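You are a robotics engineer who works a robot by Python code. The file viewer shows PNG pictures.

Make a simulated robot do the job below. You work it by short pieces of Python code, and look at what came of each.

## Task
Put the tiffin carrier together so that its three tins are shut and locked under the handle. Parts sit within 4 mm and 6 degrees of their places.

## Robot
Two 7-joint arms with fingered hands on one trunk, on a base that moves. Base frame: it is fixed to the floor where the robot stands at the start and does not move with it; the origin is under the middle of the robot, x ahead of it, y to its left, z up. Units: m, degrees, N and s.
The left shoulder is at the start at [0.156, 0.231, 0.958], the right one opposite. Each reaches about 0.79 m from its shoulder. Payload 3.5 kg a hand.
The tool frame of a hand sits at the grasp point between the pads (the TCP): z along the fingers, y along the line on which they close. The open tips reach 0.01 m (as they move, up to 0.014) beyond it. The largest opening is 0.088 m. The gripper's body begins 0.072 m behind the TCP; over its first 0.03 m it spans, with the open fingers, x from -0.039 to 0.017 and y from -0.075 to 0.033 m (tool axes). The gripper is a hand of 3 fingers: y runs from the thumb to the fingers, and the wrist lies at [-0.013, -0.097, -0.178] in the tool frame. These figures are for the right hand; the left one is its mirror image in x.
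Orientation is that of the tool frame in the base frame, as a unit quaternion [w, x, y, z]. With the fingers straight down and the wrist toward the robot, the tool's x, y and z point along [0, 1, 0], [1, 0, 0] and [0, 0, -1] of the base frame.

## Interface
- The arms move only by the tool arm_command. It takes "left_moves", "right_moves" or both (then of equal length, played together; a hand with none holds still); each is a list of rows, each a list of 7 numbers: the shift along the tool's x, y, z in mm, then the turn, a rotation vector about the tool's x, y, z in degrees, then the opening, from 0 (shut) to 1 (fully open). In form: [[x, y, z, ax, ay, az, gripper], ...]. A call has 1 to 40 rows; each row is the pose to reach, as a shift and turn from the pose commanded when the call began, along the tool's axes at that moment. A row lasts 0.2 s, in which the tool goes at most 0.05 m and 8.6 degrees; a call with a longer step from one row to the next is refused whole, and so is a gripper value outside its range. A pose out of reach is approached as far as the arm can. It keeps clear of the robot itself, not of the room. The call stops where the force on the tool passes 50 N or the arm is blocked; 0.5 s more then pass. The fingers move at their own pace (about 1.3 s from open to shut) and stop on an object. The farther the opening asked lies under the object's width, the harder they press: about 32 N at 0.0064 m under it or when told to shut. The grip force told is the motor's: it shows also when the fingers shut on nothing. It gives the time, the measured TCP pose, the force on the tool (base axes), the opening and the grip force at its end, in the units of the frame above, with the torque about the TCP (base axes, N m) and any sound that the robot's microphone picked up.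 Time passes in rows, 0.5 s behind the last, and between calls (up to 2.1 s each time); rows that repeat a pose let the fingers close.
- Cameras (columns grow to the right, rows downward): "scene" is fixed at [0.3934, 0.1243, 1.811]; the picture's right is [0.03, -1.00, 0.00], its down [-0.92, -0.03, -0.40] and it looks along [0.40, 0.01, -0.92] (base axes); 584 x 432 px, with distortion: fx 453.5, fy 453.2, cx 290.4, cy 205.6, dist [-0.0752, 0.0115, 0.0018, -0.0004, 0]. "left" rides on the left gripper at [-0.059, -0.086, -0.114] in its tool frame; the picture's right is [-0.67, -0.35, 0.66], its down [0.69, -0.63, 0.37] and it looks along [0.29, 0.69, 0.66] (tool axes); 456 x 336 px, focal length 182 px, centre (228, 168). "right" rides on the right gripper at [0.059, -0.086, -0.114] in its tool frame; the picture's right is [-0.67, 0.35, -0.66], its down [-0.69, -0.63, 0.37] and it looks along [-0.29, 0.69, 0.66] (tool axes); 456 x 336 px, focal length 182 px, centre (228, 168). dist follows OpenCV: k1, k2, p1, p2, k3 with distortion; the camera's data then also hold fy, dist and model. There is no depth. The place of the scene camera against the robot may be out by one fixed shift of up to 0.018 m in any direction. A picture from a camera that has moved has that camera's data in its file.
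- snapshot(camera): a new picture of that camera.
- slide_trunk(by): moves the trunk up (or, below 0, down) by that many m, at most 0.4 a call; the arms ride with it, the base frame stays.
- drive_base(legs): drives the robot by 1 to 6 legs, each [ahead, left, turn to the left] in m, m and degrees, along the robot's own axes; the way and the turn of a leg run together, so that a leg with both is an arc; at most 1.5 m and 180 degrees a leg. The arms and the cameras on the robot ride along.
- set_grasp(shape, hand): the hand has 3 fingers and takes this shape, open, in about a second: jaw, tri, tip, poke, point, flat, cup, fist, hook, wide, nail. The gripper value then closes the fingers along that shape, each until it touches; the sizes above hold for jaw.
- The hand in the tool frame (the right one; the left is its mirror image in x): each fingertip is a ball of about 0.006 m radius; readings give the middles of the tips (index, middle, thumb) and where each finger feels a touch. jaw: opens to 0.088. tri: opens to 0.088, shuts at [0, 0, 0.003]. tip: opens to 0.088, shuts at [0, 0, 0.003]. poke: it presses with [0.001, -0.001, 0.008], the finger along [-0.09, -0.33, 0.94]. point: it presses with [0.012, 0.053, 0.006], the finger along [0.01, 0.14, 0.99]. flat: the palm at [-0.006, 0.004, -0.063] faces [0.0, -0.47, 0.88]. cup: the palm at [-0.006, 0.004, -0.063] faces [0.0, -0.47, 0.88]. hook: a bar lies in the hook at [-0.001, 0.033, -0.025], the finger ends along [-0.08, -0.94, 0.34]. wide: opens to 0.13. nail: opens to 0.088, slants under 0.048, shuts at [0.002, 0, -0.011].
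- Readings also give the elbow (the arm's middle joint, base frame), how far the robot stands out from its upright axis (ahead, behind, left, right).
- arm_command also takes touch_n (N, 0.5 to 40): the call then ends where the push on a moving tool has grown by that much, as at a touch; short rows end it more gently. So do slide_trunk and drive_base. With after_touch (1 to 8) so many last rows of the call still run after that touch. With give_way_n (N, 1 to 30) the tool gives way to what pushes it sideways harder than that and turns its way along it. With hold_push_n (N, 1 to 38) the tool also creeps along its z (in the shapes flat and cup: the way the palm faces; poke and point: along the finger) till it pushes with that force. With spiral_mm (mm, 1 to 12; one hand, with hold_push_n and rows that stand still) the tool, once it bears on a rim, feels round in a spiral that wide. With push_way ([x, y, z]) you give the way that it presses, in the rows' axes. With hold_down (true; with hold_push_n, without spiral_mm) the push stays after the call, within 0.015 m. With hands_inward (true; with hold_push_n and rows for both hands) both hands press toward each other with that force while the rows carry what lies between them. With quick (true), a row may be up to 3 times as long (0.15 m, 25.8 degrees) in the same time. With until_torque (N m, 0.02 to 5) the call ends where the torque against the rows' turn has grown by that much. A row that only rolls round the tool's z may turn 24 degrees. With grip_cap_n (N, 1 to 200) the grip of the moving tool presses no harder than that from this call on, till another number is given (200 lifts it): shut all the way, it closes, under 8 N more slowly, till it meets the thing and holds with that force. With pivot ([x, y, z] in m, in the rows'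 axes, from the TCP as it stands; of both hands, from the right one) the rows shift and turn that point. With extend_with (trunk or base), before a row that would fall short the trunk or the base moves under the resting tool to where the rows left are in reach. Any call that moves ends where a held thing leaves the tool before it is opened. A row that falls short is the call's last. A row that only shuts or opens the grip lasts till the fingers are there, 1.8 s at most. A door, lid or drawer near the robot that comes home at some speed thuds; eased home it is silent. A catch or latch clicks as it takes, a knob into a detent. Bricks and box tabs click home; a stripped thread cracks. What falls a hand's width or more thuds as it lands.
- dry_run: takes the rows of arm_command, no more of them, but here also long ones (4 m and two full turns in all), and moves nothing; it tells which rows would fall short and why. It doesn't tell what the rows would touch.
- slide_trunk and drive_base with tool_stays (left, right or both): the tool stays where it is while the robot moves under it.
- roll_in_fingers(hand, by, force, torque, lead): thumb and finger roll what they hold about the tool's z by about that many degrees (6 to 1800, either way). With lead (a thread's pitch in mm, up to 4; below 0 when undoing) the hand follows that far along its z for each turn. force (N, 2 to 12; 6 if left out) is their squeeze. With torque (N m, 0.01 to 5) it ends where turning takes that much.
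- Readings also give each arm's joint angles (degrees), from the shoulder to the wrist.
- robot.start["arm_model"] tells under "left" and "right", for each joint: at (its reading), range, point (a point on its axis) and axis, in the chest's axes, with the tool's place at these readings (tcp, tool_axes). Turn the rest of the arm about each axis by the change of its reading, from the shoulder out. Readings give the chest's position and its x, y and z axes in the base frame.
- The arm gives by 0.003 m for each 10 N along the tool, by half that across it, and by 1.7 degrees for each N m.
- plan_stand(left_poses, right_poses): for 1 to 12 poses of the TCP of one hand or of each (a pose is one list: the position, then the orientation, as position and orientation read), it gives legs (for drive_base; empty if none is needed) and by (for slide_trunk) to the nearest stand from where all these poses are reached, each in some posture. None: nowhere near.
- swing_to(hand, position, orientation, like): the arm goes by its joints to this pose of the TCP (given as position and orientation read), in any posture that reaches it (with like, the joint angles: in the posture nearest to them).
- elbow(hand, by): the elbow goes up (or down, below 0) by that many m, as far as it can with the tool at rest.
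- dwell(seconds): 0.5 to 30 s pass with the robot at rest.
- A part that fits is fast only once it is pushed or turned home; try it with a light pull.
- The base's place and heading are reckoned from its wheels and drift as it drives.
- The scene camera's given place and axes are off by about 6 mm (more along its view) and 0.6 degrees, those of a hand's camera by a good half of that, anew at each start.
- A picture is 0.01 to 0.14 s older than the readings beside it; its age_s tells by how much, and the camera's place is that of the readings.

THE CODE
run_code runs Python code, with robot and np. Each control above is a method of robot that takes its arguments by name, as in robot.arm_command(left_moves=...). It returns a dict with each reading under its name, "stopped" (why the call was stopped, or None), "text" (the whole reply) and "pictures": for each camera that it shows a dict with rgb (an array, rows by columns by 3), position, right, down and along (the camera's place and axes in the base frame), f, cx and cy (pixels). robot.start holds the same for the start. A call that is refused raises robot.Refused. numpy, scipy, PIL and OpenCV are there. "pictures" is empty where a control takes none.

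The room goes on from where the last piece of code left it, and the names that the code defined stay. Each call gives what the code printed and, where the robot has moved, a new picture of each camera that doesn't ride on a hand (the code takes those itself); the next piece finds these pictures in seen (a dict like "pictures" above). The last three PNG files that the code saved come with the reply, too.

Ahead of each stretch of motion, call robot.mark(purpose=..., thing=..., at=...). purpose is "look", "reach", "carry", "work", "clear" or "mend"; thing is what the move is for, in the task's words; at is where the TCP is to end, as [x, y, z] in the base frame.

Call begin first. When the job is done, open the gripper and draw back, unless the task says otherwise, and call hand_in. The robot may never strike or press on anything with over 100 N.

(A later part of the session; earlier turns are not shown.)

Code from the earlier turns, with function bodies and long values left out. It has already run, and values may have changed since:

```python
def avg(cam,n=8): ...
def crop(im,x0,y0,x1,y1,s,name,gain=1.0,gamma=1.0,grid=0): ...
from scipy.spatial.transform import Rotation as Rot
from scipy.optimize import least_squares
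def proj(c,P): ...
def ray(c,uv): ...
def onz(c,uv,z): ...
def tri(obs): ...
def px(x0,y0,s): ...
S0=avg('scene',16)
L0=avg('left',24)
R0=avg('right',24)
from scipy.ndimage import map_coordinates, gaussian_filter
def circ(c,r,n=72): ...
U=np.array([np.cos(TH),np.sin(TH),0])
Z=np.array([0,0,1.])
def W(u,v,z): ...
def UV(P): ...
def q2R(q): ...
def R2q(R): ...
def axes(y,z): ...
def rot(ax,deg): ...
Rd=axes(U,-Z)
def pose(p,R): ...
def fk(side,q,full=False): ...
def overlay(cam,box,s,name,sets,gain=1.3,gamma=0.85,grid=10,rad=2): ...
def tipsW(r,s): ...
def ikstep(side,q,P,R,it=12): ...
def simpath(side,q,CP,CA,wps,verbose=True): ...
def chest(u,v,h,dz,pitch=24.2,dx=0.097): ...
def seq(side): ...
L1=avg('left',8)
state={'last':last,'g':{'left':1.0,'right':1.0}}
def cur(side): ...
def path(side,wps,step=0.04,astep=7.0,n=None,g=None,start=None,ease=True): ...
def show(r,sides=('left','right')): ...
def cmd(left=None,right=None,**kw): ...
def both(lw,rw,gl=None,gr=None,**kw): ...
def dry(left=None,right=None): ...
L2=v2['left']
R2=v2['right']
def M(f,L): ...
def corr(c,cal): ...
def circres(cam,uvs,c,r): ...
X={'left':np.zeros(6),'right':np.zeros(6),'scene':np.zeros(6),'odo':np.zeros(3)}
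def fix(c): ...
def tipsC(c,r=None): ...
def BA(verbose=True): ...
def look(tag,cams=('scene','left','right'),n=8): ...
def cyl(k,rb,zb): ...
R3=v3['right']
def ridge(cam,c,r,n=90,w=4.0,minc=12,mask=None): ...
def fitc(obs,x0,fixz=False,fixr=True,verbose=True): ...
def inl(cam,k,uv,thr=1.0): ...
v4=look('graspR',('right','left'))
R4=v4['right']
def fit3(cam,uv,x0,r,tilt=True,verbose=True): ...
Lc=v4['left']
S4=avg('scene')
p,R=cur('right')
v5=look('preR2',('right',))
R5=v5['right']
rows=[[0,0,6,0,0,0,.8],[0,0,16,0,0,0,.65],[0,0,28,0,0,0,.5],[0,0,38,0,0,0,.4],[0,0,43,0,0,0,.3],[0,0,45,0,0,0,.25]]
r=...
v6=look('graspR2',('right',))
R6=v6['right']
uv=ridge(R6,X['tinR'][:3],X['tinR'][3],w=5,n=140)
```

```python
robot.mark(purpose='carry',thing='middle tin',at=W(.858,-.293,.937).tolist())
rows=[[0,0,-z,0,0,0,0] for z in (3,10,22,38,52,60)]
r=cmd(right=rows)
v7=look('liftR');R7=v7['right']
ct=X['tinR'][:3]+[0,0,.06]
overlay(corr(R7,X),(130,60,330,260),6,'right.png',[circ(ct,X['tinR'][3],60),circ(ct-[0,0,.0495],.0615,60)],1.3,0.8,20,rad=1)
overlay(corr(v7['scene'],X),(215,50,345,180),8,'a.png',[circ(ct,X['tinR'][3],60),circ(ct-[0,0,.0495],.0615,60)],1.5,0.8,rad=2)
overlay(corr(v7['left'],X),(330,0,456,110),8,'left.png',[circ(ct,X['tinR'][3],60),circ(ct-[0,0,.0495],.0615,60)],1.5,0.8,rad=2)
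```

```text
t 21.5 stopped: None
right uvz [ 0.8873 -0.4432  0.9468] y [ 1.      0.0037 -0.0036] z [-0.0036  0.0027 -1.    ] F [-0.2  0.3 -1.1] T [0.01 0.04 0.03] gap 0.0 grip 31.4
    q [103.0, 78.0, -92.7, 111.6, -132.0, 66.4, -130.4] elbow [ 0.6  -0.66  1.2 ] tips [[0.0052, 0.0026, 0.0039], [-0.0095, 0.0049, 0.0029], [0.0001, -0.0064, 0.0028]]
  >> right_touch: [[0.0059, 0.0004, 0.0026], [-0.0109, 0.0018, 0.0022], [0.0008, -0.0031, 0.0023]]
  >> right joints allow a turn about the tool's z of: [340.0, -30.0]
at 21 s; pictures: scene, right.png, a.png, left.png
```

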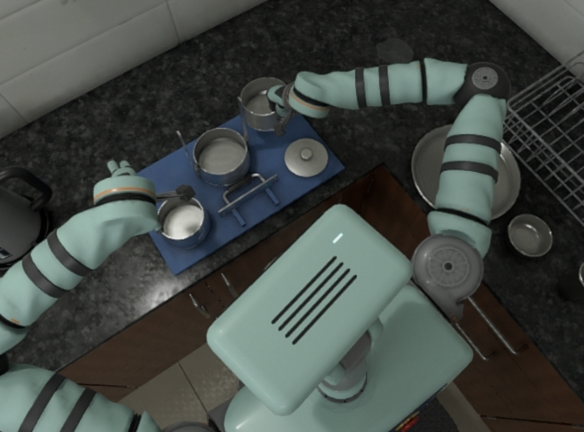

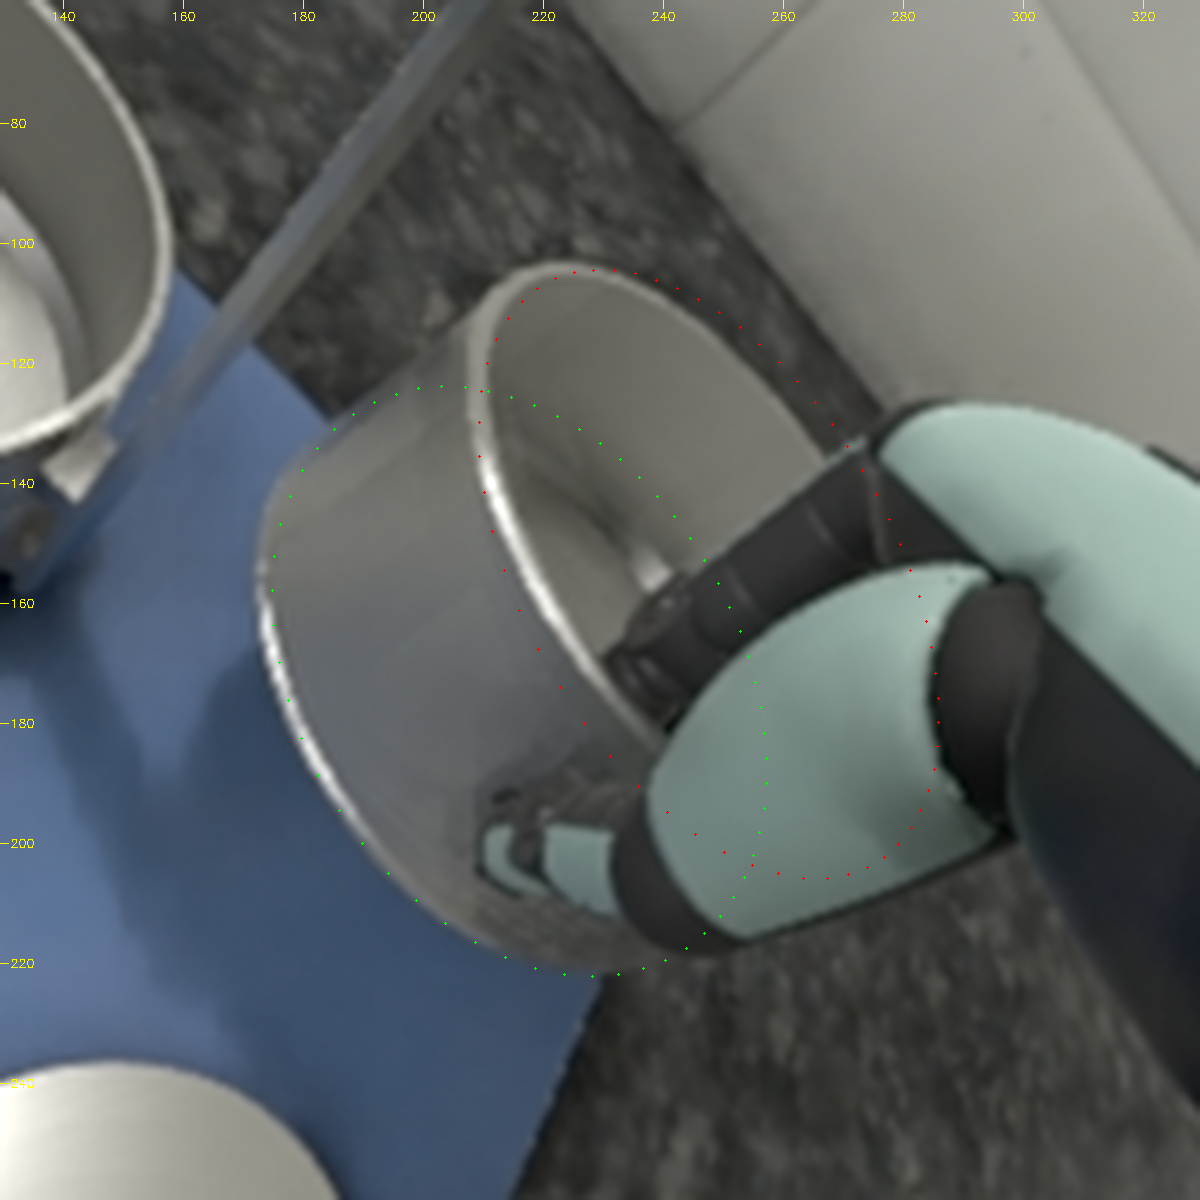

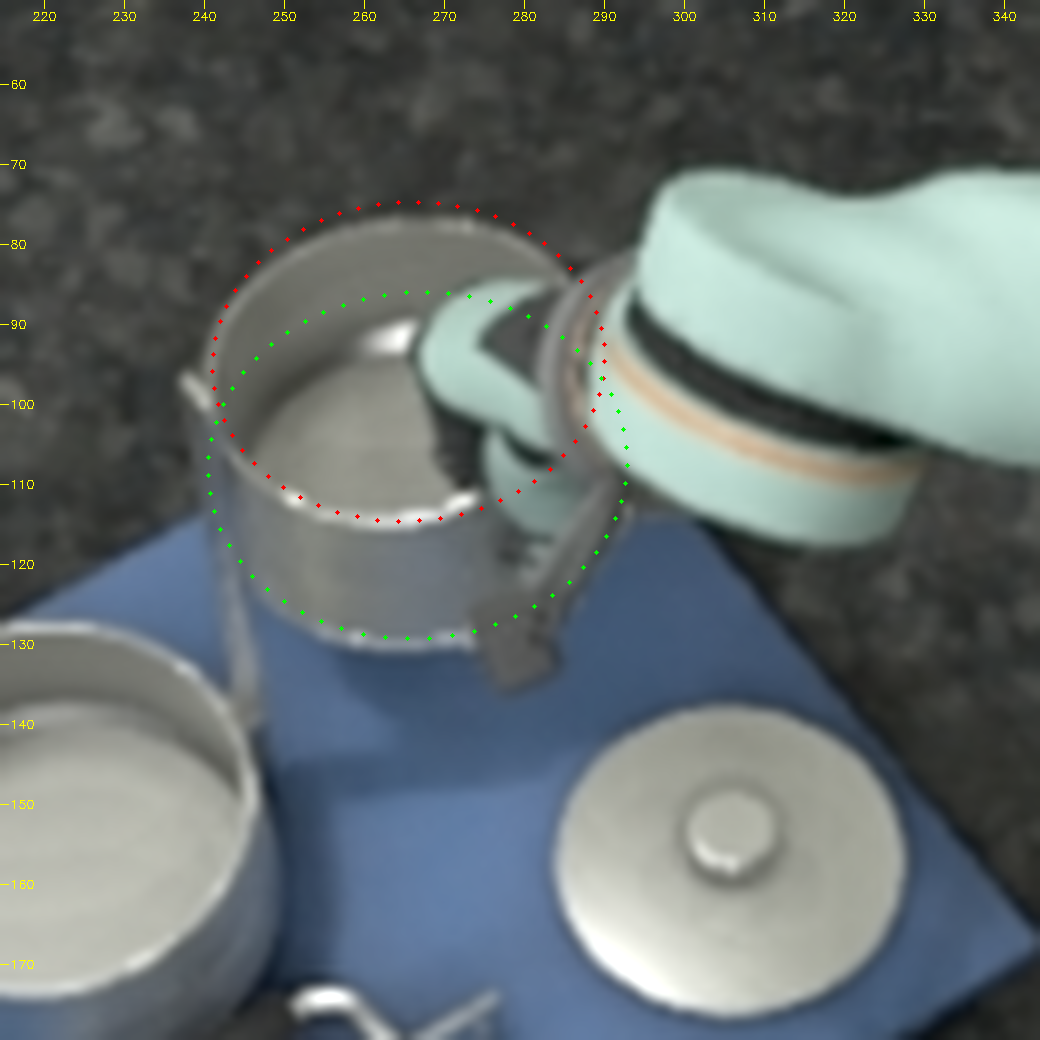

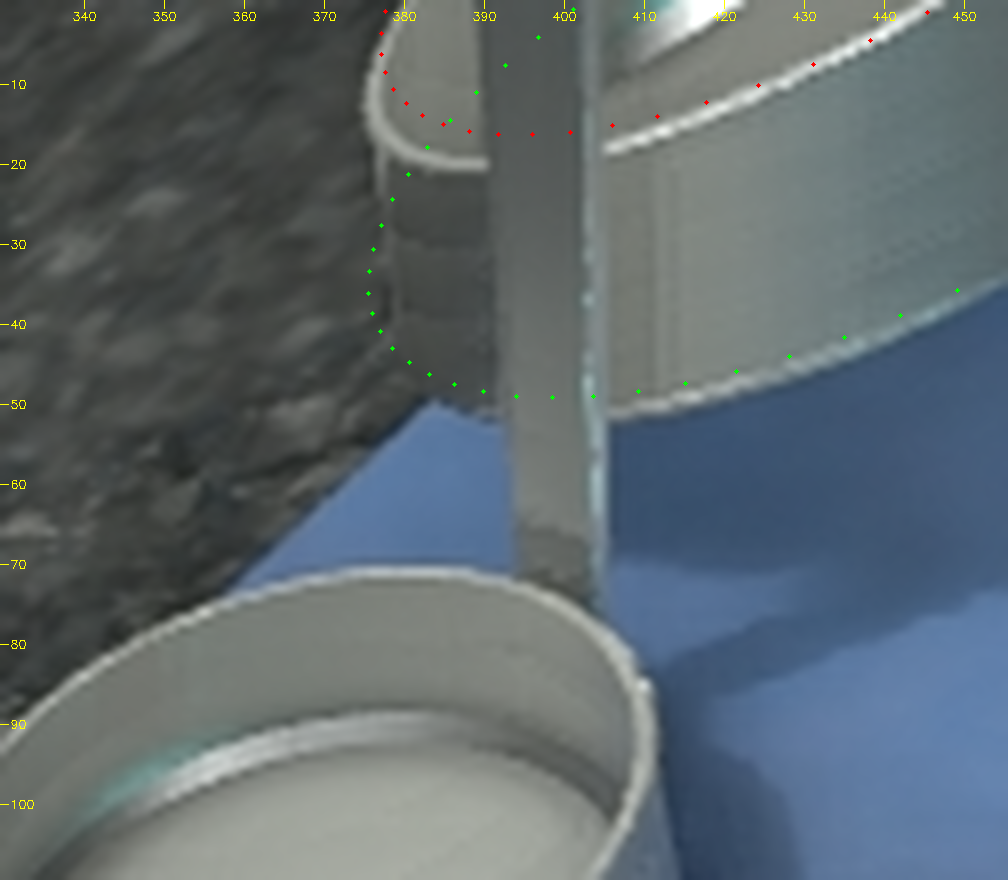

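```python
def Rn(n):
    n=np.array(n,float)/np.linalg.norm(n);a=np.cross([0,0,1.],n);s=np.linalg.norm(a)
    return np.eye(3) if s<1e-9 else Rot.from_rotvec(a/s*np.arcsin(s)).as_matrix()
def circn(c,n,r,N=72,dz=0): return c+circ([0,0,dz],r,N)@Rn(n).T
def ridgeP(cam,P,Pt,w=4.0,minc=12,keep=None):
    C=corr(cam,X);g=cam['rgb'].mean(2);ok=(P-C['position'])@C['along']>0.02
    if keep is not None: ok&=keep
    P=proj(C,P);T=proj(C,Pt)-P;T/=np.linalg.norm(T,axis=1)[:,None];N=np.stack([-T[:,1],T[:,0]],1);out=[]
    s=np.arange(-w-3,w+3.01,0.25)
    for p,nn,t,o in zip(P,N,T,ok):
        if not(o and 3<p[0]<g.shape[1]-4 and 3<p[1]<g.shape[0]-4): continue
        pr=np.mean([map_coordinates(g,[(p+k*t)[1]+s*nn[1],(p+k*t)[0]+s*nn[0]],order=3,mode='nearest',prefilter=False) for k in(-1,0,1)],0)
        m=np.abs(s)<=w;i=np.where(m)[0][pr[m].argmax()]
        if abs(s[i])>=w: continue
        a=pr[max(0,i-14):i].min();b=pr[i+1:i+15].min()
        if pr[i]-max(a,b)<minc: continue
        hl=(pr[i]+a)/2;hr=(pr[i]+b)/2;j=i;k=i
        while j>0 and pr[j]>hl:j-=1
        while k<len(s)-1 and pr[k]>hr:k+=1
        out.append(p+nn*(np.interp(hl,pr[j:j+2],s[j:j+2])+np.interp(hr,pr[k-1:k+1][::-1],s[k-1:k+1][::-1]))/2)
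    return np.array(out).reshape(-1,2)
def ridgeC(cam,c,n,r,dz=0,front=False,N=120,**kw):
    P=circn(c,n,r,N,dz);cc=c+np.array(n)*dz;keep=None
    if front:
        d=np.array(cam['position'])-P;d/=np.linalg.norm(d,axis=1)[:,None];keep=(((P-cc)/r+0.1*np.array(n))*d).sum(1)>0.12
    return ridgeP(cam,P,P+np.cross(n,P-cc)*.01,keep=keep,**kw)
def localcam(C,c,n):
    Rt=Rn(n);D=dict(C);D['position']=Rt.T@(C['position']-c)
    for k in('right','down','along'):D[k]=Rt.T@C[k]
    return D
def fittin(cams,c,n,rings,ws=(4,2.5,1.5),tilt=True,verbose=True,prior=None):
    c=np.array(c[:3],float);n=np.array(n,float)
    for w in ws:
        obs=[(corr(cam,X),ridgeC(cam,c,n,r,dz,front,w=w,minc=8),r,dz) for cam in cams for (r,dz,front) in rings]
        obs=[o for o in obs if len(o[1])]
        def f(y):
            nn=np.array([y[3],y[4],1]) if tilt else n
            return np.concatenate([circres(localcam(C,y[:3],nn),uv,np.array([0,0,dz]),r) for C,uv,r,dz in obs]+[y[3:]*1.0])
        s=least_squares(f,np.r_[c,n[:2]/n[2]],x_scale=[.001]*3+[.01]*2,loss='cauchy',f_scale=.5)
        c=s.x[:3]
        if tilt: n=np.array([s.x[3],s.x[4],1]);n/=np.linalg.norm(n)
    if verbose: print('  uvz',UV(c),'normal',UV(n),'n',[len(o[1]) for o in obs],'med',np.round(np.median(np.abs(s.fun)),2))
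    return c,n
RING={}
for k,rb,cams in (('tinR',.0608,[S0,R2,R3,R5,L2]),('tinL',.0555,[S0,L2,L1,R0]),('base',.065,[S0,L2,L0,R0])):
    c=X[k][:3];obs=[(corr(cam,X),ridgeC(cam,c,Z,rb,-.05,True,w=2.5,minc=8)) for cam in cams];obs=[o for o in obs if len(o[1])]
    s=least_squares(lambda y:np.concatenate([circres(C,uv,c+[0,0,y[1]],y[0]) for C,uv in obs]),[rb,-.05],x_scale=.001,loss='cauchy',f_scale=.5)
    print(k,s.x,[len(o[1]) for o in obs],np.median(np.abs(s.fun)));RING[k]=[(X[k][3],0,False),(s.x[0],s.x[1],True)]
n0=Z+0.09*U
for cams in ([R7],[R7,v7['scene'],v7['left']],[v7['scene'],v7['left']]):
    c,n=fittin(cams,X['tinR'][:3]+[0,0,.056],n0/np.linalg.norm(n0),RING['tinR'])
    p,R=R7['tcp'];print('     tool',R.T@(c-p),R.T@n)
```

```text
tinR [ 0.0621 -0.0477] [15, 6, 14, 16, 28] 0.26252521244355453
tinL [ 0.0539 -0.052 ] [8, 3, 7, 12] 0.131695908125579
base [ 0.0644 -0.05  ] [10, 20, 4, 8] 0.09091494964660858
  uvz [ 0.948  -0.4397  0.962 ] normal [0.1151 0.0215 0.9931] n [51, 20] med 0.07
     tool [ 0.0033  0.0607 -0.0154] [ 0.0237  0.1116 -0.9935]
  uvz [ 0.9463 -0.4397  0.9605] normal [ 0.0833 -0.005   0.9965] n [29, 3, 62, 14, 28, 12] med 0.31
     tool [ 0.0033  0.0589 -0.0139] [-0.0027  0.0797 -0.9968]
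  uvz [ 0.9467 -0.4411  0.9581] normal [ 0.1086 -0.0108  0.994 ] n [63, 14, 33, 12] med 0.16
     tool [ 0.0019  0.0593 -0.0115] [-0.0085  0.105  -0.9944]
at 21 s; pictures: none, as the robot has not moved
```

```python
def hold_pose(c_tool,n_tool,C,yaw=0):
    """TCP pose that puts the held part's point at C with its normal upright"""
    R0_=rot(Z,yaw)@Rd;n=R0_@(np.array(n_tool)/np.linalg.norm(n_tool))
    R=Rn(n).T@R0_
    return C-R@np.array(c_tool),R
ct=np.array([0.0025,0.0595,-0.0135]);nt=np.array([0.0,0.10,-0.995])
B=X['base'][:3].copy()
def at(z,c=B): return np.array([c[0],c[1],z])
w=[hold_pose(ct,nt,W(.942,-.444,1.07)),hold_pose(ct,nt,W(.938,-.438,1.115)),hold_pose(ct,nt,W(.925,-.37,1.135)),hold_pose(ct,nt,W(.916,-.30,1.127)),hold_pose(ct,nt,at(1.108))]
rows=path('right',w,step=0.035)
dry(right=rows)
r=cmd(right=rows)
v8=look('overB');R8=v8['right']
p,R=R8['tcp']
for cams in ([R8],[R8,v8['scene'],v8['left']]):
    c,n=fittin(cams,p+R@ct,R@nt,RING['tinR']);print('     tool',R.T@(c-p),R.T@n)
sets=[circn(c,n,RING['tinR'][0][0]),circn(c,n,RING['tinR'][1][0],dz=RING['tinR'][1][1]),np.array([X['upL'],X['upR']]),circ(B,X['base'][3])]
overlay(corr(R8,X),(60,60,330,300),5,'right.png',sets,1.3,0.8,20,rad=1)
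overlay(corr(v8['left'],X),(200,0,456,200),5,'left.png',sets,1.3,0.8,20,rad=1)
overlay(corr(v8['scene'],X),(160,50,290,200),7,'a.png',sets,1.5,0.8,rad=1)
```

```text
every row is in reach
right fingertips at the last pose, as now bent (base frame): [[0.863, 0.276, 1.082], [0.874, 0.265, 1.084], [0.859, 0.267, 1.083]]
t 24.2 stopped: None
right uvz [ 0.855  -0.2931  1.0865] y [ 0.9946 -0.0016  0.1036] z [ 0.1036 -0.0014 -0.9946] F [ 0.5 -0.2 -0.5] T [-0.02  0.11  0.01] gap 0.0 grip 32.1
    q [123.5, 61.6, -87.2, 112.3, -132.0, 90.1, -124.3] elbow [ 0.64 -0.57  1.27] tips [[0.0052, 0.0026, 0.0039], [-0.0089, 0.0045, 0.0023], [0.0001, -0.0064, 0.0028]]
  >> right_touch: [[0.0044, 0.0, 0.0033], [-0.0091, 0.0021, 0.0032], [-0.0001, -0.0033, 0.0018]]
  >> right joints allow a turn about the tool's z of: [310.0, -40.0]
  uvz [ 0.9132 -0.2904  1.106 ] normal [0.0178 0.0153 0.9997] n [41, 23] med 0.13
     tool [ 0.0028  0.0598 -0.0133] [ 0.0142  0.1212 -0.9925]
  uvz [ 0.9117 -0.2885  1.1055] normal [0.0416 0.0178 0.999 ] n [25, 4, 90, 20, 26, 22] med 0.26
     tool [ 0.0047  0.0584 -0.013 ] [ 0.0167  0.1448 -0.9893]
at 24 s; pictures: scene, right.png, left.png, a.png
```

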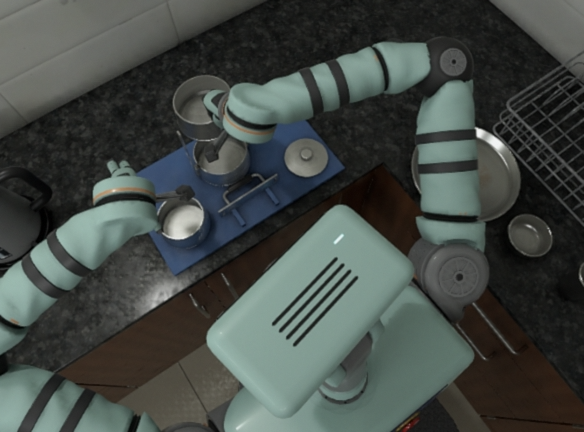

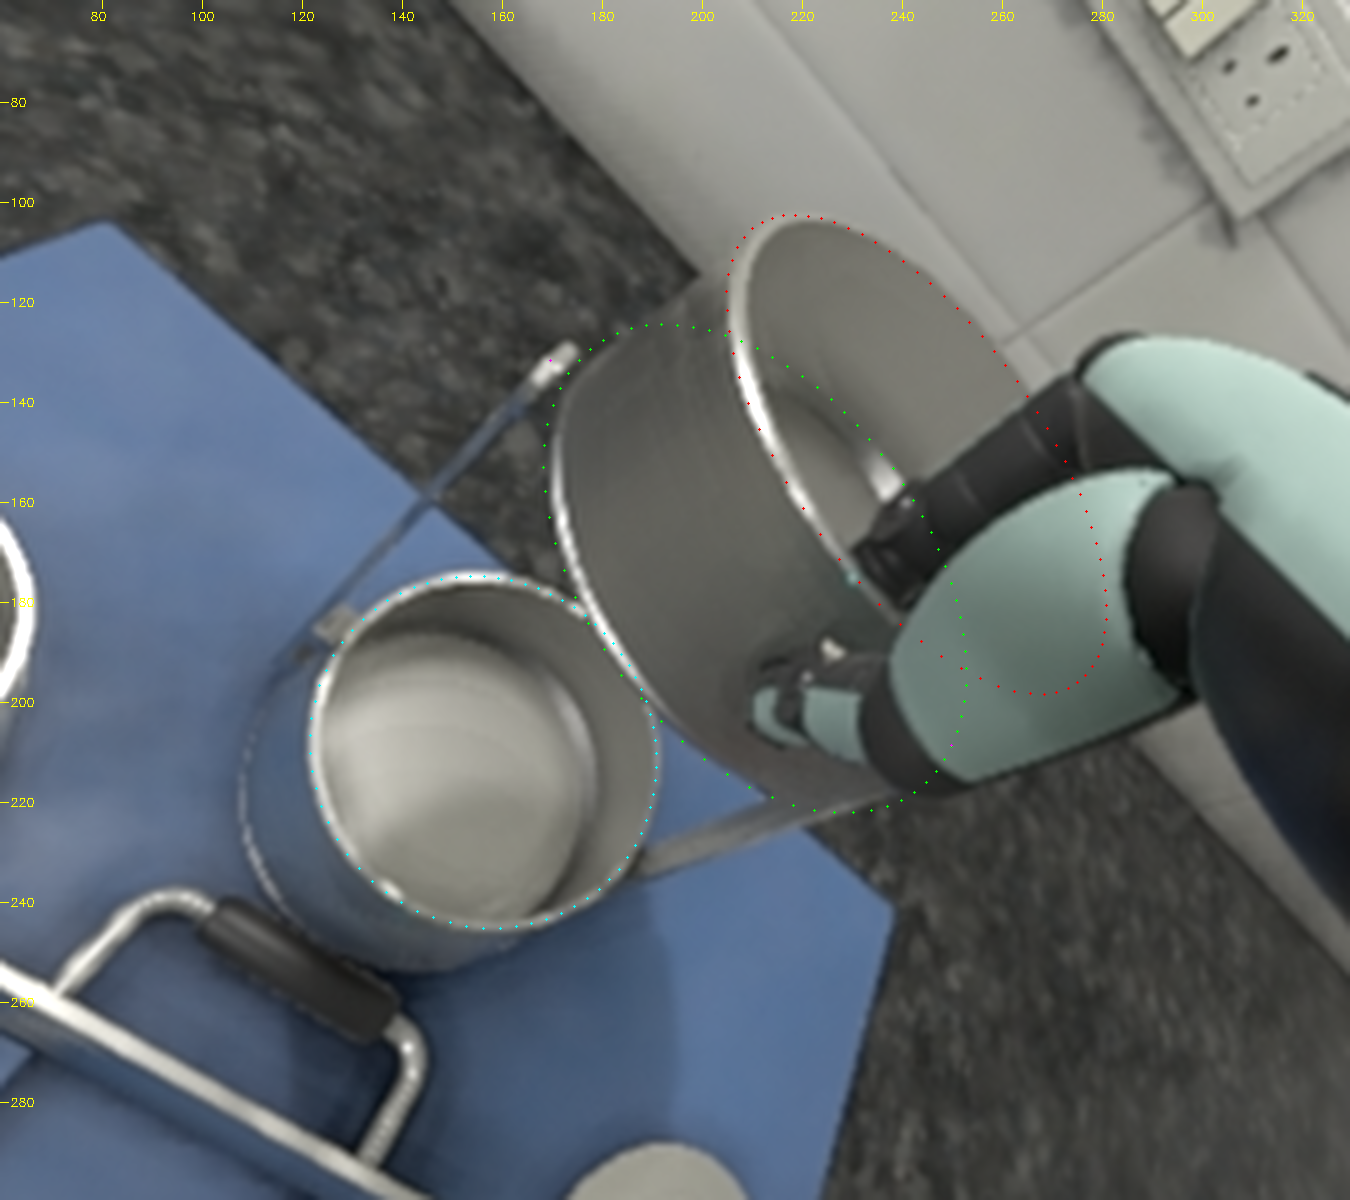

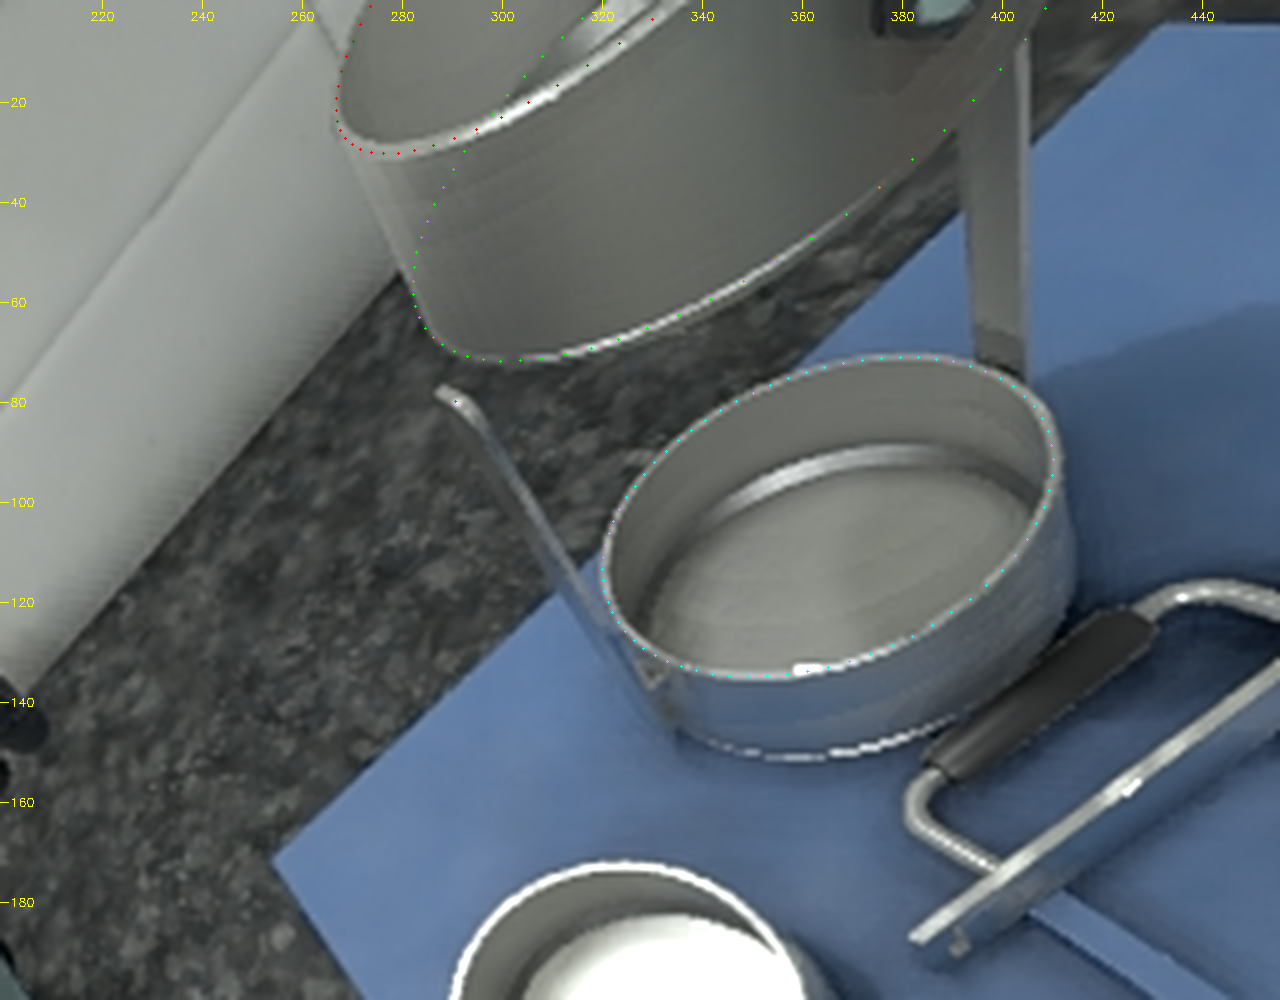

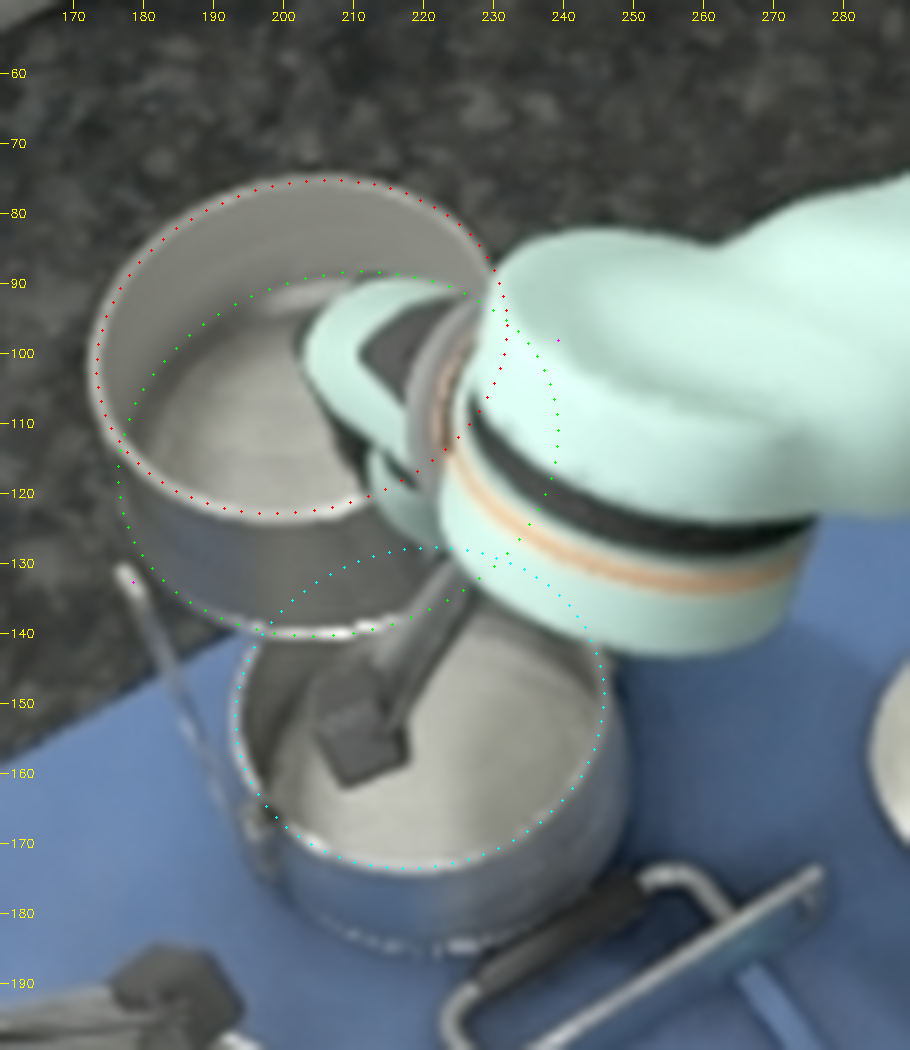

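```python
ct=np.array([0.0035,0.059,-0.0132]);nt=np.array([0.012,0.135,-0.99])
rows=path('right',[hold_pose(ct,nt,at(1.095)),hold_pose(ct,nt,at(0.970))],step=0.022)
r=cmd(right=rows)
v9=look('aboveB');R9=v9['right']
p,R=R9['tcp']
for cams in ([R9],[v9['scene'],v9['left']],[R9,v9['scene'],v9['left']]):
    c,n=fittin(cams,p+R@ct,R@nt,RING['tinR']);print('     tool',R.T@(c-p),R.T@n,'foot',UV(c-0.055*n))
print('base',UV(B))
for cams in ([R9],[v9['left']]): fittin(cams,B,Z,[(X['base'][3],0,True),RING['base'][1]],ws=(2.5,1.5),tilt=False)
sets=[circn(c,n,RING['tinR'][0][0]),circn(c,n,RING['tinR'][1][0],dz=RING['tinR'][1][1]),np.array([X['upL'],X['upR']]),circ(B,X['base'][3])]
overlay(corr(R9,X),(100,60,330,280),6,'right.png',sets,1.3,0.8,20,rad=1)
overlay(corr(v9['left'],X),(276,0,456,180),7,'left.png',sets,1.3,0.8,20,rad=1)
overlay(corr(v9['scene'],X),(170,90,280,200),9,'a.png',sets,1.5,0.8,rad=1)
```

```text
t 26.4 stopped: None
right uvz [ 0.8586 -0.2965  0.9493] y [ 0.9905 -0.0043  0.1374] z [ 0.1374  0.0112 -0.9905] F [ 0.8 -0.1 -0.6] T [0.01 0.09 0.  ] gap 0.0 grip 32.8
    q [108.8, 57.8, -94.3, 118.7, -152.9, 83.3, -106.0] elbow [ 0.66 -0.58  1.2 ] tips [[0.0052, 0.0026, 0.0039], [-0.0089, 0.0045, 0.0023], [0.0001, -0.0064, 0.0028]]
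  >> right_touch: [[0.0055, -0.0003, 0.0031], [-0.0092, 0.003, 0.0026], [0.0012, -0.0032, 0.0023]]
  >> right joints allow a turn about the tool's z of: [320.0, -50.0]
  uvz [ 0.9164 -0.2937  0.9721] normal [-0.0117  0.0045  0.9999] n [59, 20] med 0.1
     tool [ 0.0032  0.0604 -0.0146] [ 0.0161  0.1258 -0.9919] foot [ 0.917  -0.294   0.9171]
  uvz [ 0.9122 -0.2928  0.9759] normal [ 0.0064 -0.0345  0.9994] n [95, 14, 78, 15] med 0.19
     tool [ 0.0042  0.0567 -0.0189] [-0.0229  0.1438 -0.9893] foot [ 0.9118 -0.2909  0.9209]
  uvz [ 0.9157 -0.2939  0.9722] normal [-0.0058 -0.006   1.    ] n [58, 21, 90, 16, 79, 22] med 0.27
     tool [ 0.0031  0.0597 -0.0148] [ 0.0057  0.1316 -0.9913] foot [ 0.916  -0.2936  0.9172]
base [ 0.9147 -0.293   0.9046]
  uvz [ 0.9161 -0.2938  0.9037] normal [0. 0. 1.] n [35, 18] med 0.09
  uvz [ 0.9179 -0.2963  0.899 ] normal [0. 0. 1.] n [30, 9] med 0.16
at 26 s; pictures: scene, right.png, left.png, a.png
```

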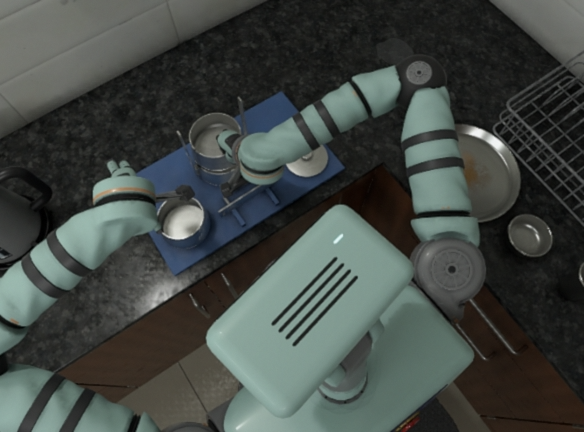

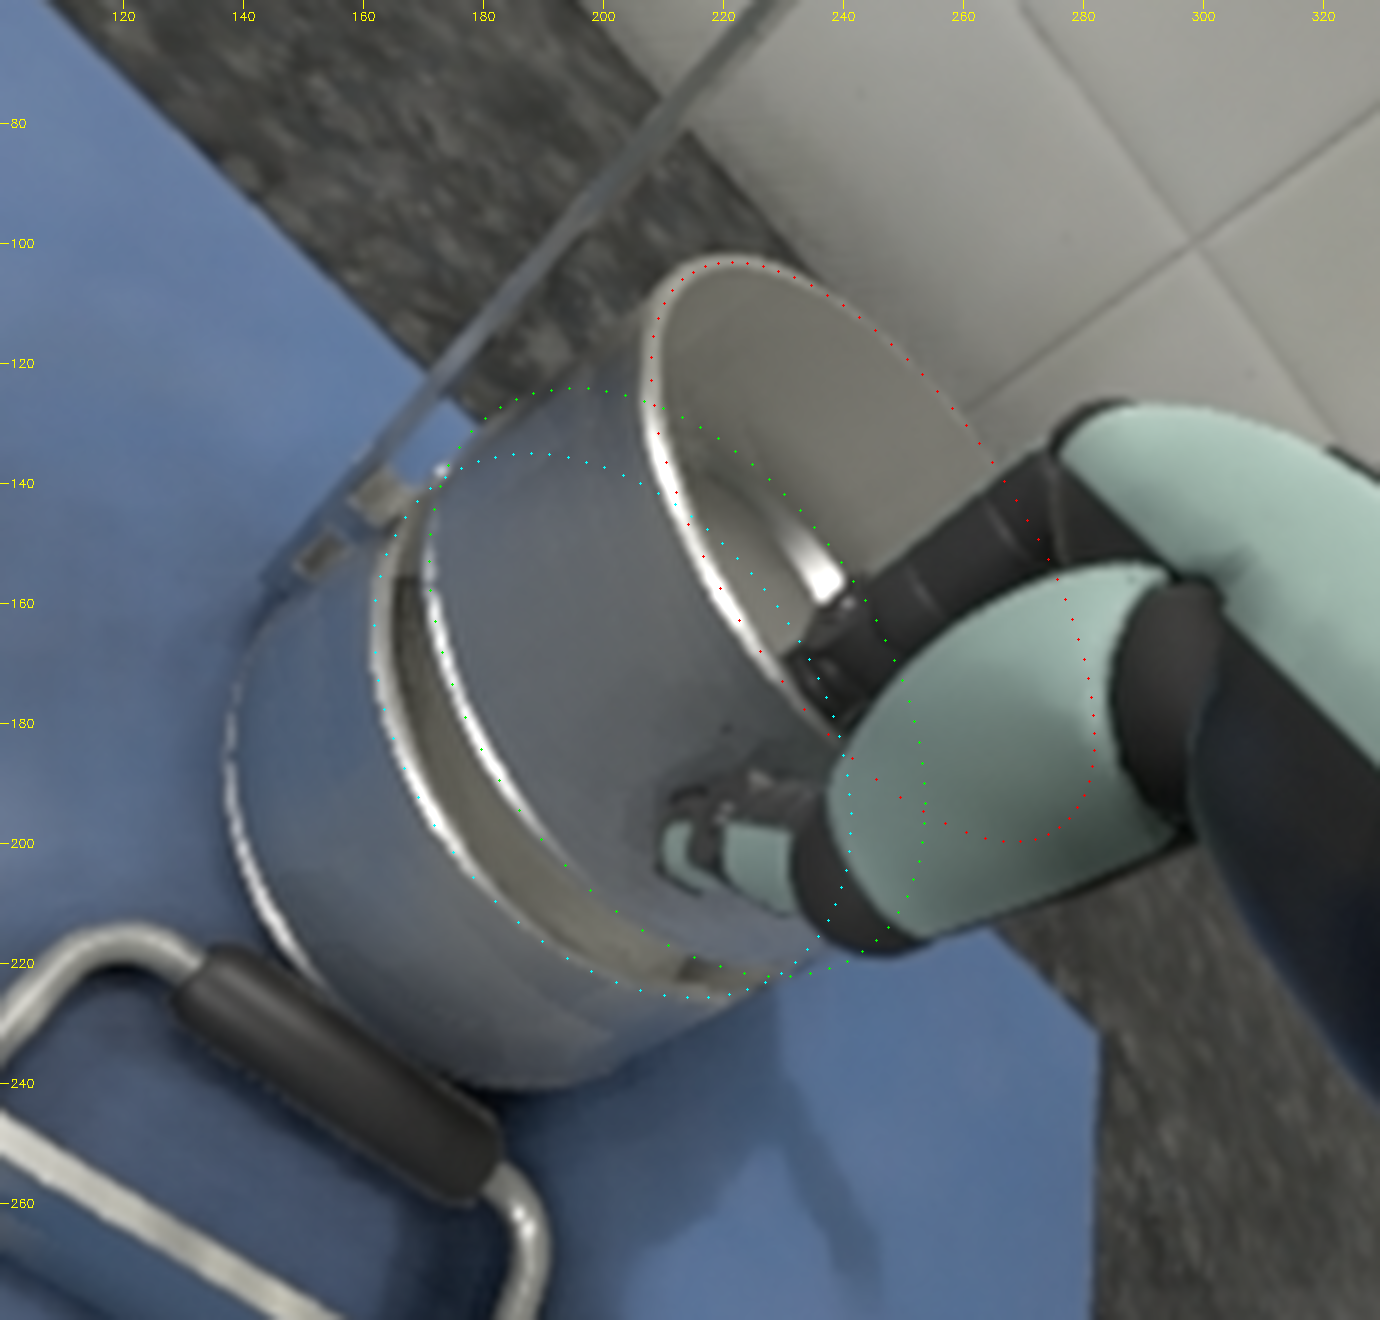

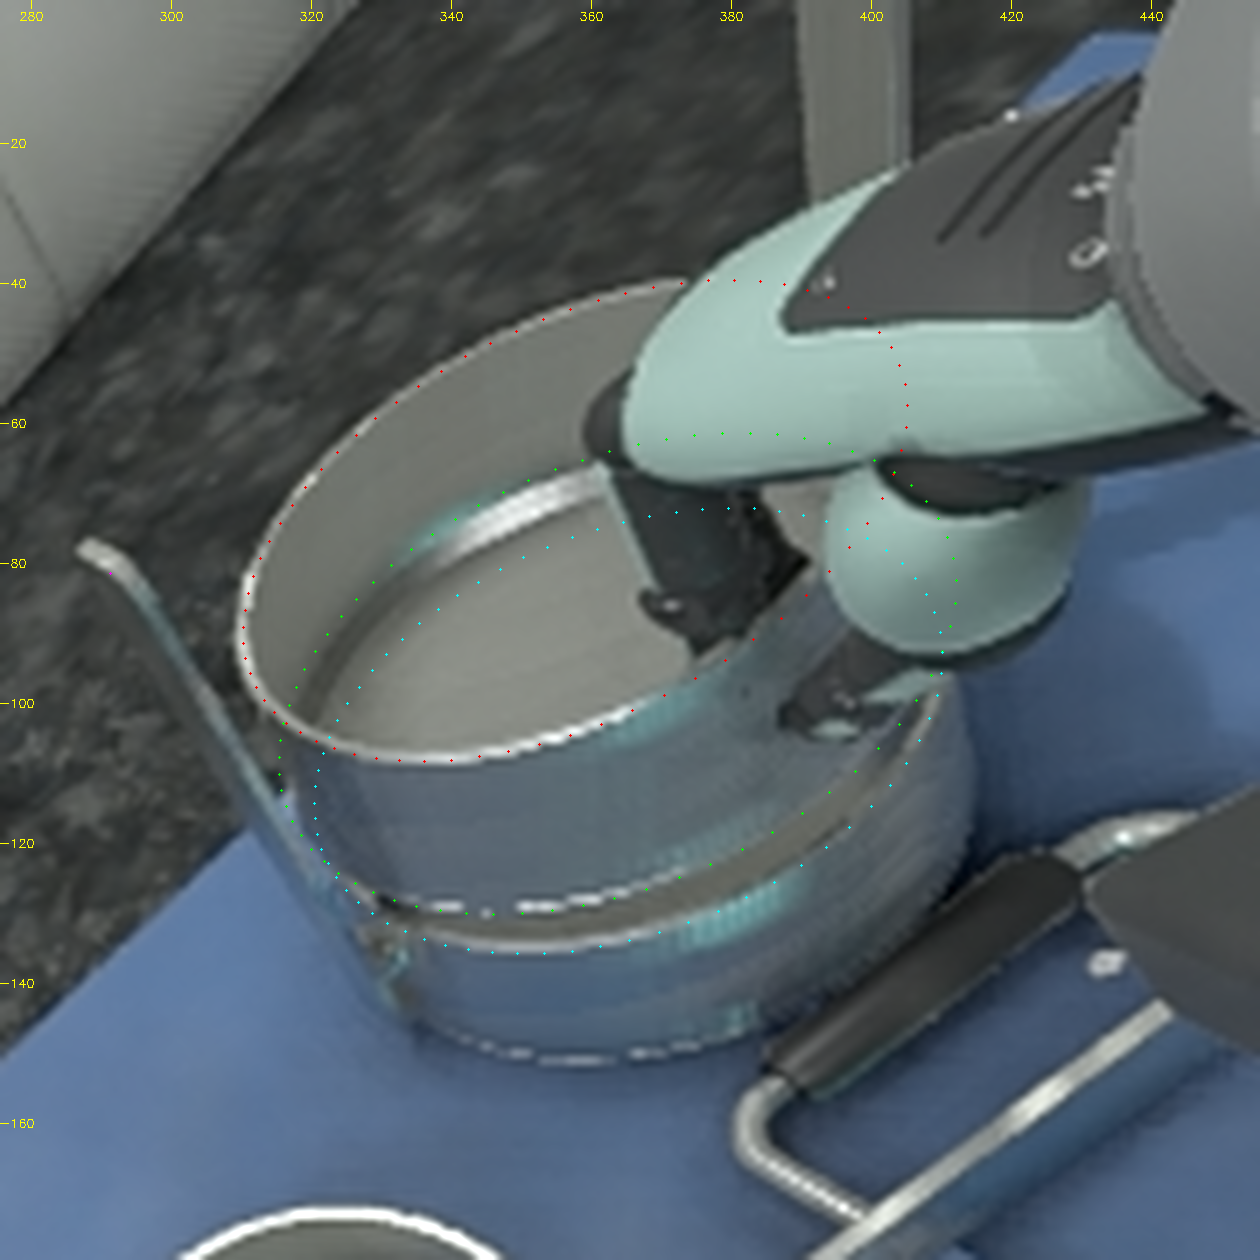

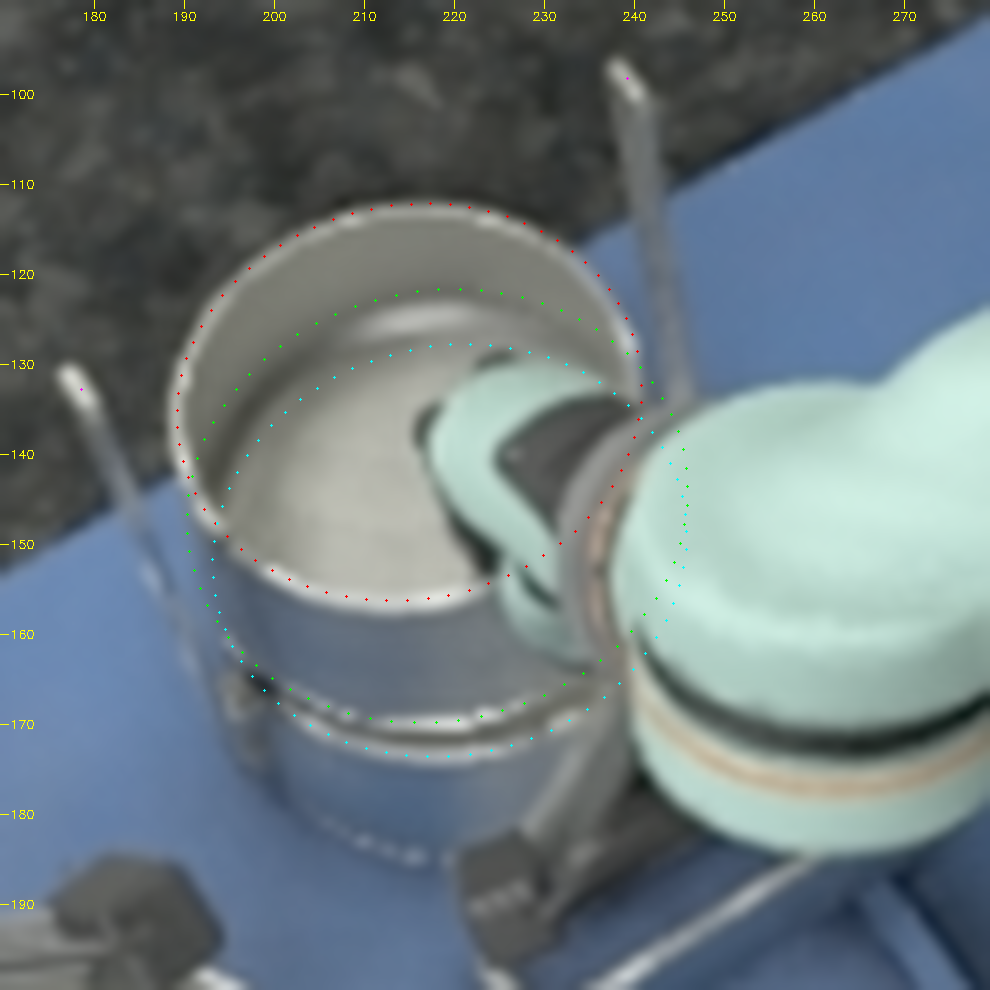

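```python
def rel(side,ds,g=None,rots=None):
    p,R=cur(side);g=state['g'][side] if g is None else g
    gs=g if hasattr(g,'__len__') else [g]*len(ds)
    return [[round(float(x),3) for x in np.r_[R.T@W(*d),(R.T@W(*rots[i]) if rots is not None else np.zeros(3)),gs[i]]] for i,d in enumerate(ds)]
rows=rel('right',[(-0.4,0.2,-4),(-0.6,0.3,-8),(-0.6,0.3,-11)]+[(-0.6,0.3,-z) for z in np.arange(13,29,2)])
r=cmd(right=rows,touch_n=7)
v10=look('onB');R10=v10['right']
p,R=R10['tcp']
for cams in ([R10],[v10['scene'],v10['left']],[R10,v10['scene'],v10['left']]):
    c,n=fittin(cams,p+R@ct,R@nt,RING['tinR']);print('     tool',R.T@(c-p),R.T@n,'foot',UV(c-0.055*n))
crop(R10['rgb'],100,60,330,280,6,'right.png',1.3,0.8,20)
crop(v10['left']['rgb'],276,0,456,180,7,'left.png',1.3,0.8,20);
```

```text
t 28.1 stopped: stopped in row 6 (right hand): the force on the tool changed by as much as was asked; the commanded pose now lies on the row's line, as far along as the tool got
right uvz [ 0.858  -0.2968  0.9372] y [ 0.9905 -0.0043  0.1374] z [ 0.1374  0.0112 -0.9905] F [-0.  -0.9  0.2] T [0.03 0.   0.01] gap 0.0 grip 32.1
    q [107.4, 57.2, -95.0, 118.7, -154.8, 82.9, -104.6] elbow [ 0.67 -0.57  1.2 ] tips [[0.0052, 0.0026, 0.0039], [-0.0079, 0.005, 0.0032], [0.0009, -0.0065, 0.0023]]
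  >> right_touch: [[0.0049, -0.0002, 0.0027], [-0.0095, 0.0018, 0.0024], [0.0007, -0.0029, 0.0021]]
  >> right joints allow a turn about the tool's z of: [320.0, -50.0]
  >> stopped in row 6 (right hand): the force on the tool changed by as much as was asked; the commanded pose now lies on the row's line, as far along as the tool got
  uvz [ 0.9099 -0.2941  0.9633] normal [-0.0288 -0.0319  0.9991] n [59, 25] med 0.28
     tool [ 0.0031  0.055  -0.0187] [-0.0204  0.1088 -0.9939] foot [ 0.9115 -0.2923  0.9084]
  uvz [ 0.9105 -0.2928  0.966 ] normal [-0.0266 -0.0258  0.9993] n [81, 18, 82, 26] med 0.21
     tool [ 0.0045  0.0559 -0.0213] [-0.0143  0.1111 -0.9937] foot [ 0.9119 -0.2914  0.9111]
  uvz [ 0.913  -0.2939  0.9626] normal [-0.0344 -0.015   0.9993] n [63, 5, 79, 18, 83, 30] med 0.31
     tool [ 0.0033  0.0579 -0.0176] [-0.0035  0.1033 -0.9946] foot [ 0.9149 -0.2931  0.9077]
at 28 s; pictures: scene, right.png, left.png
```

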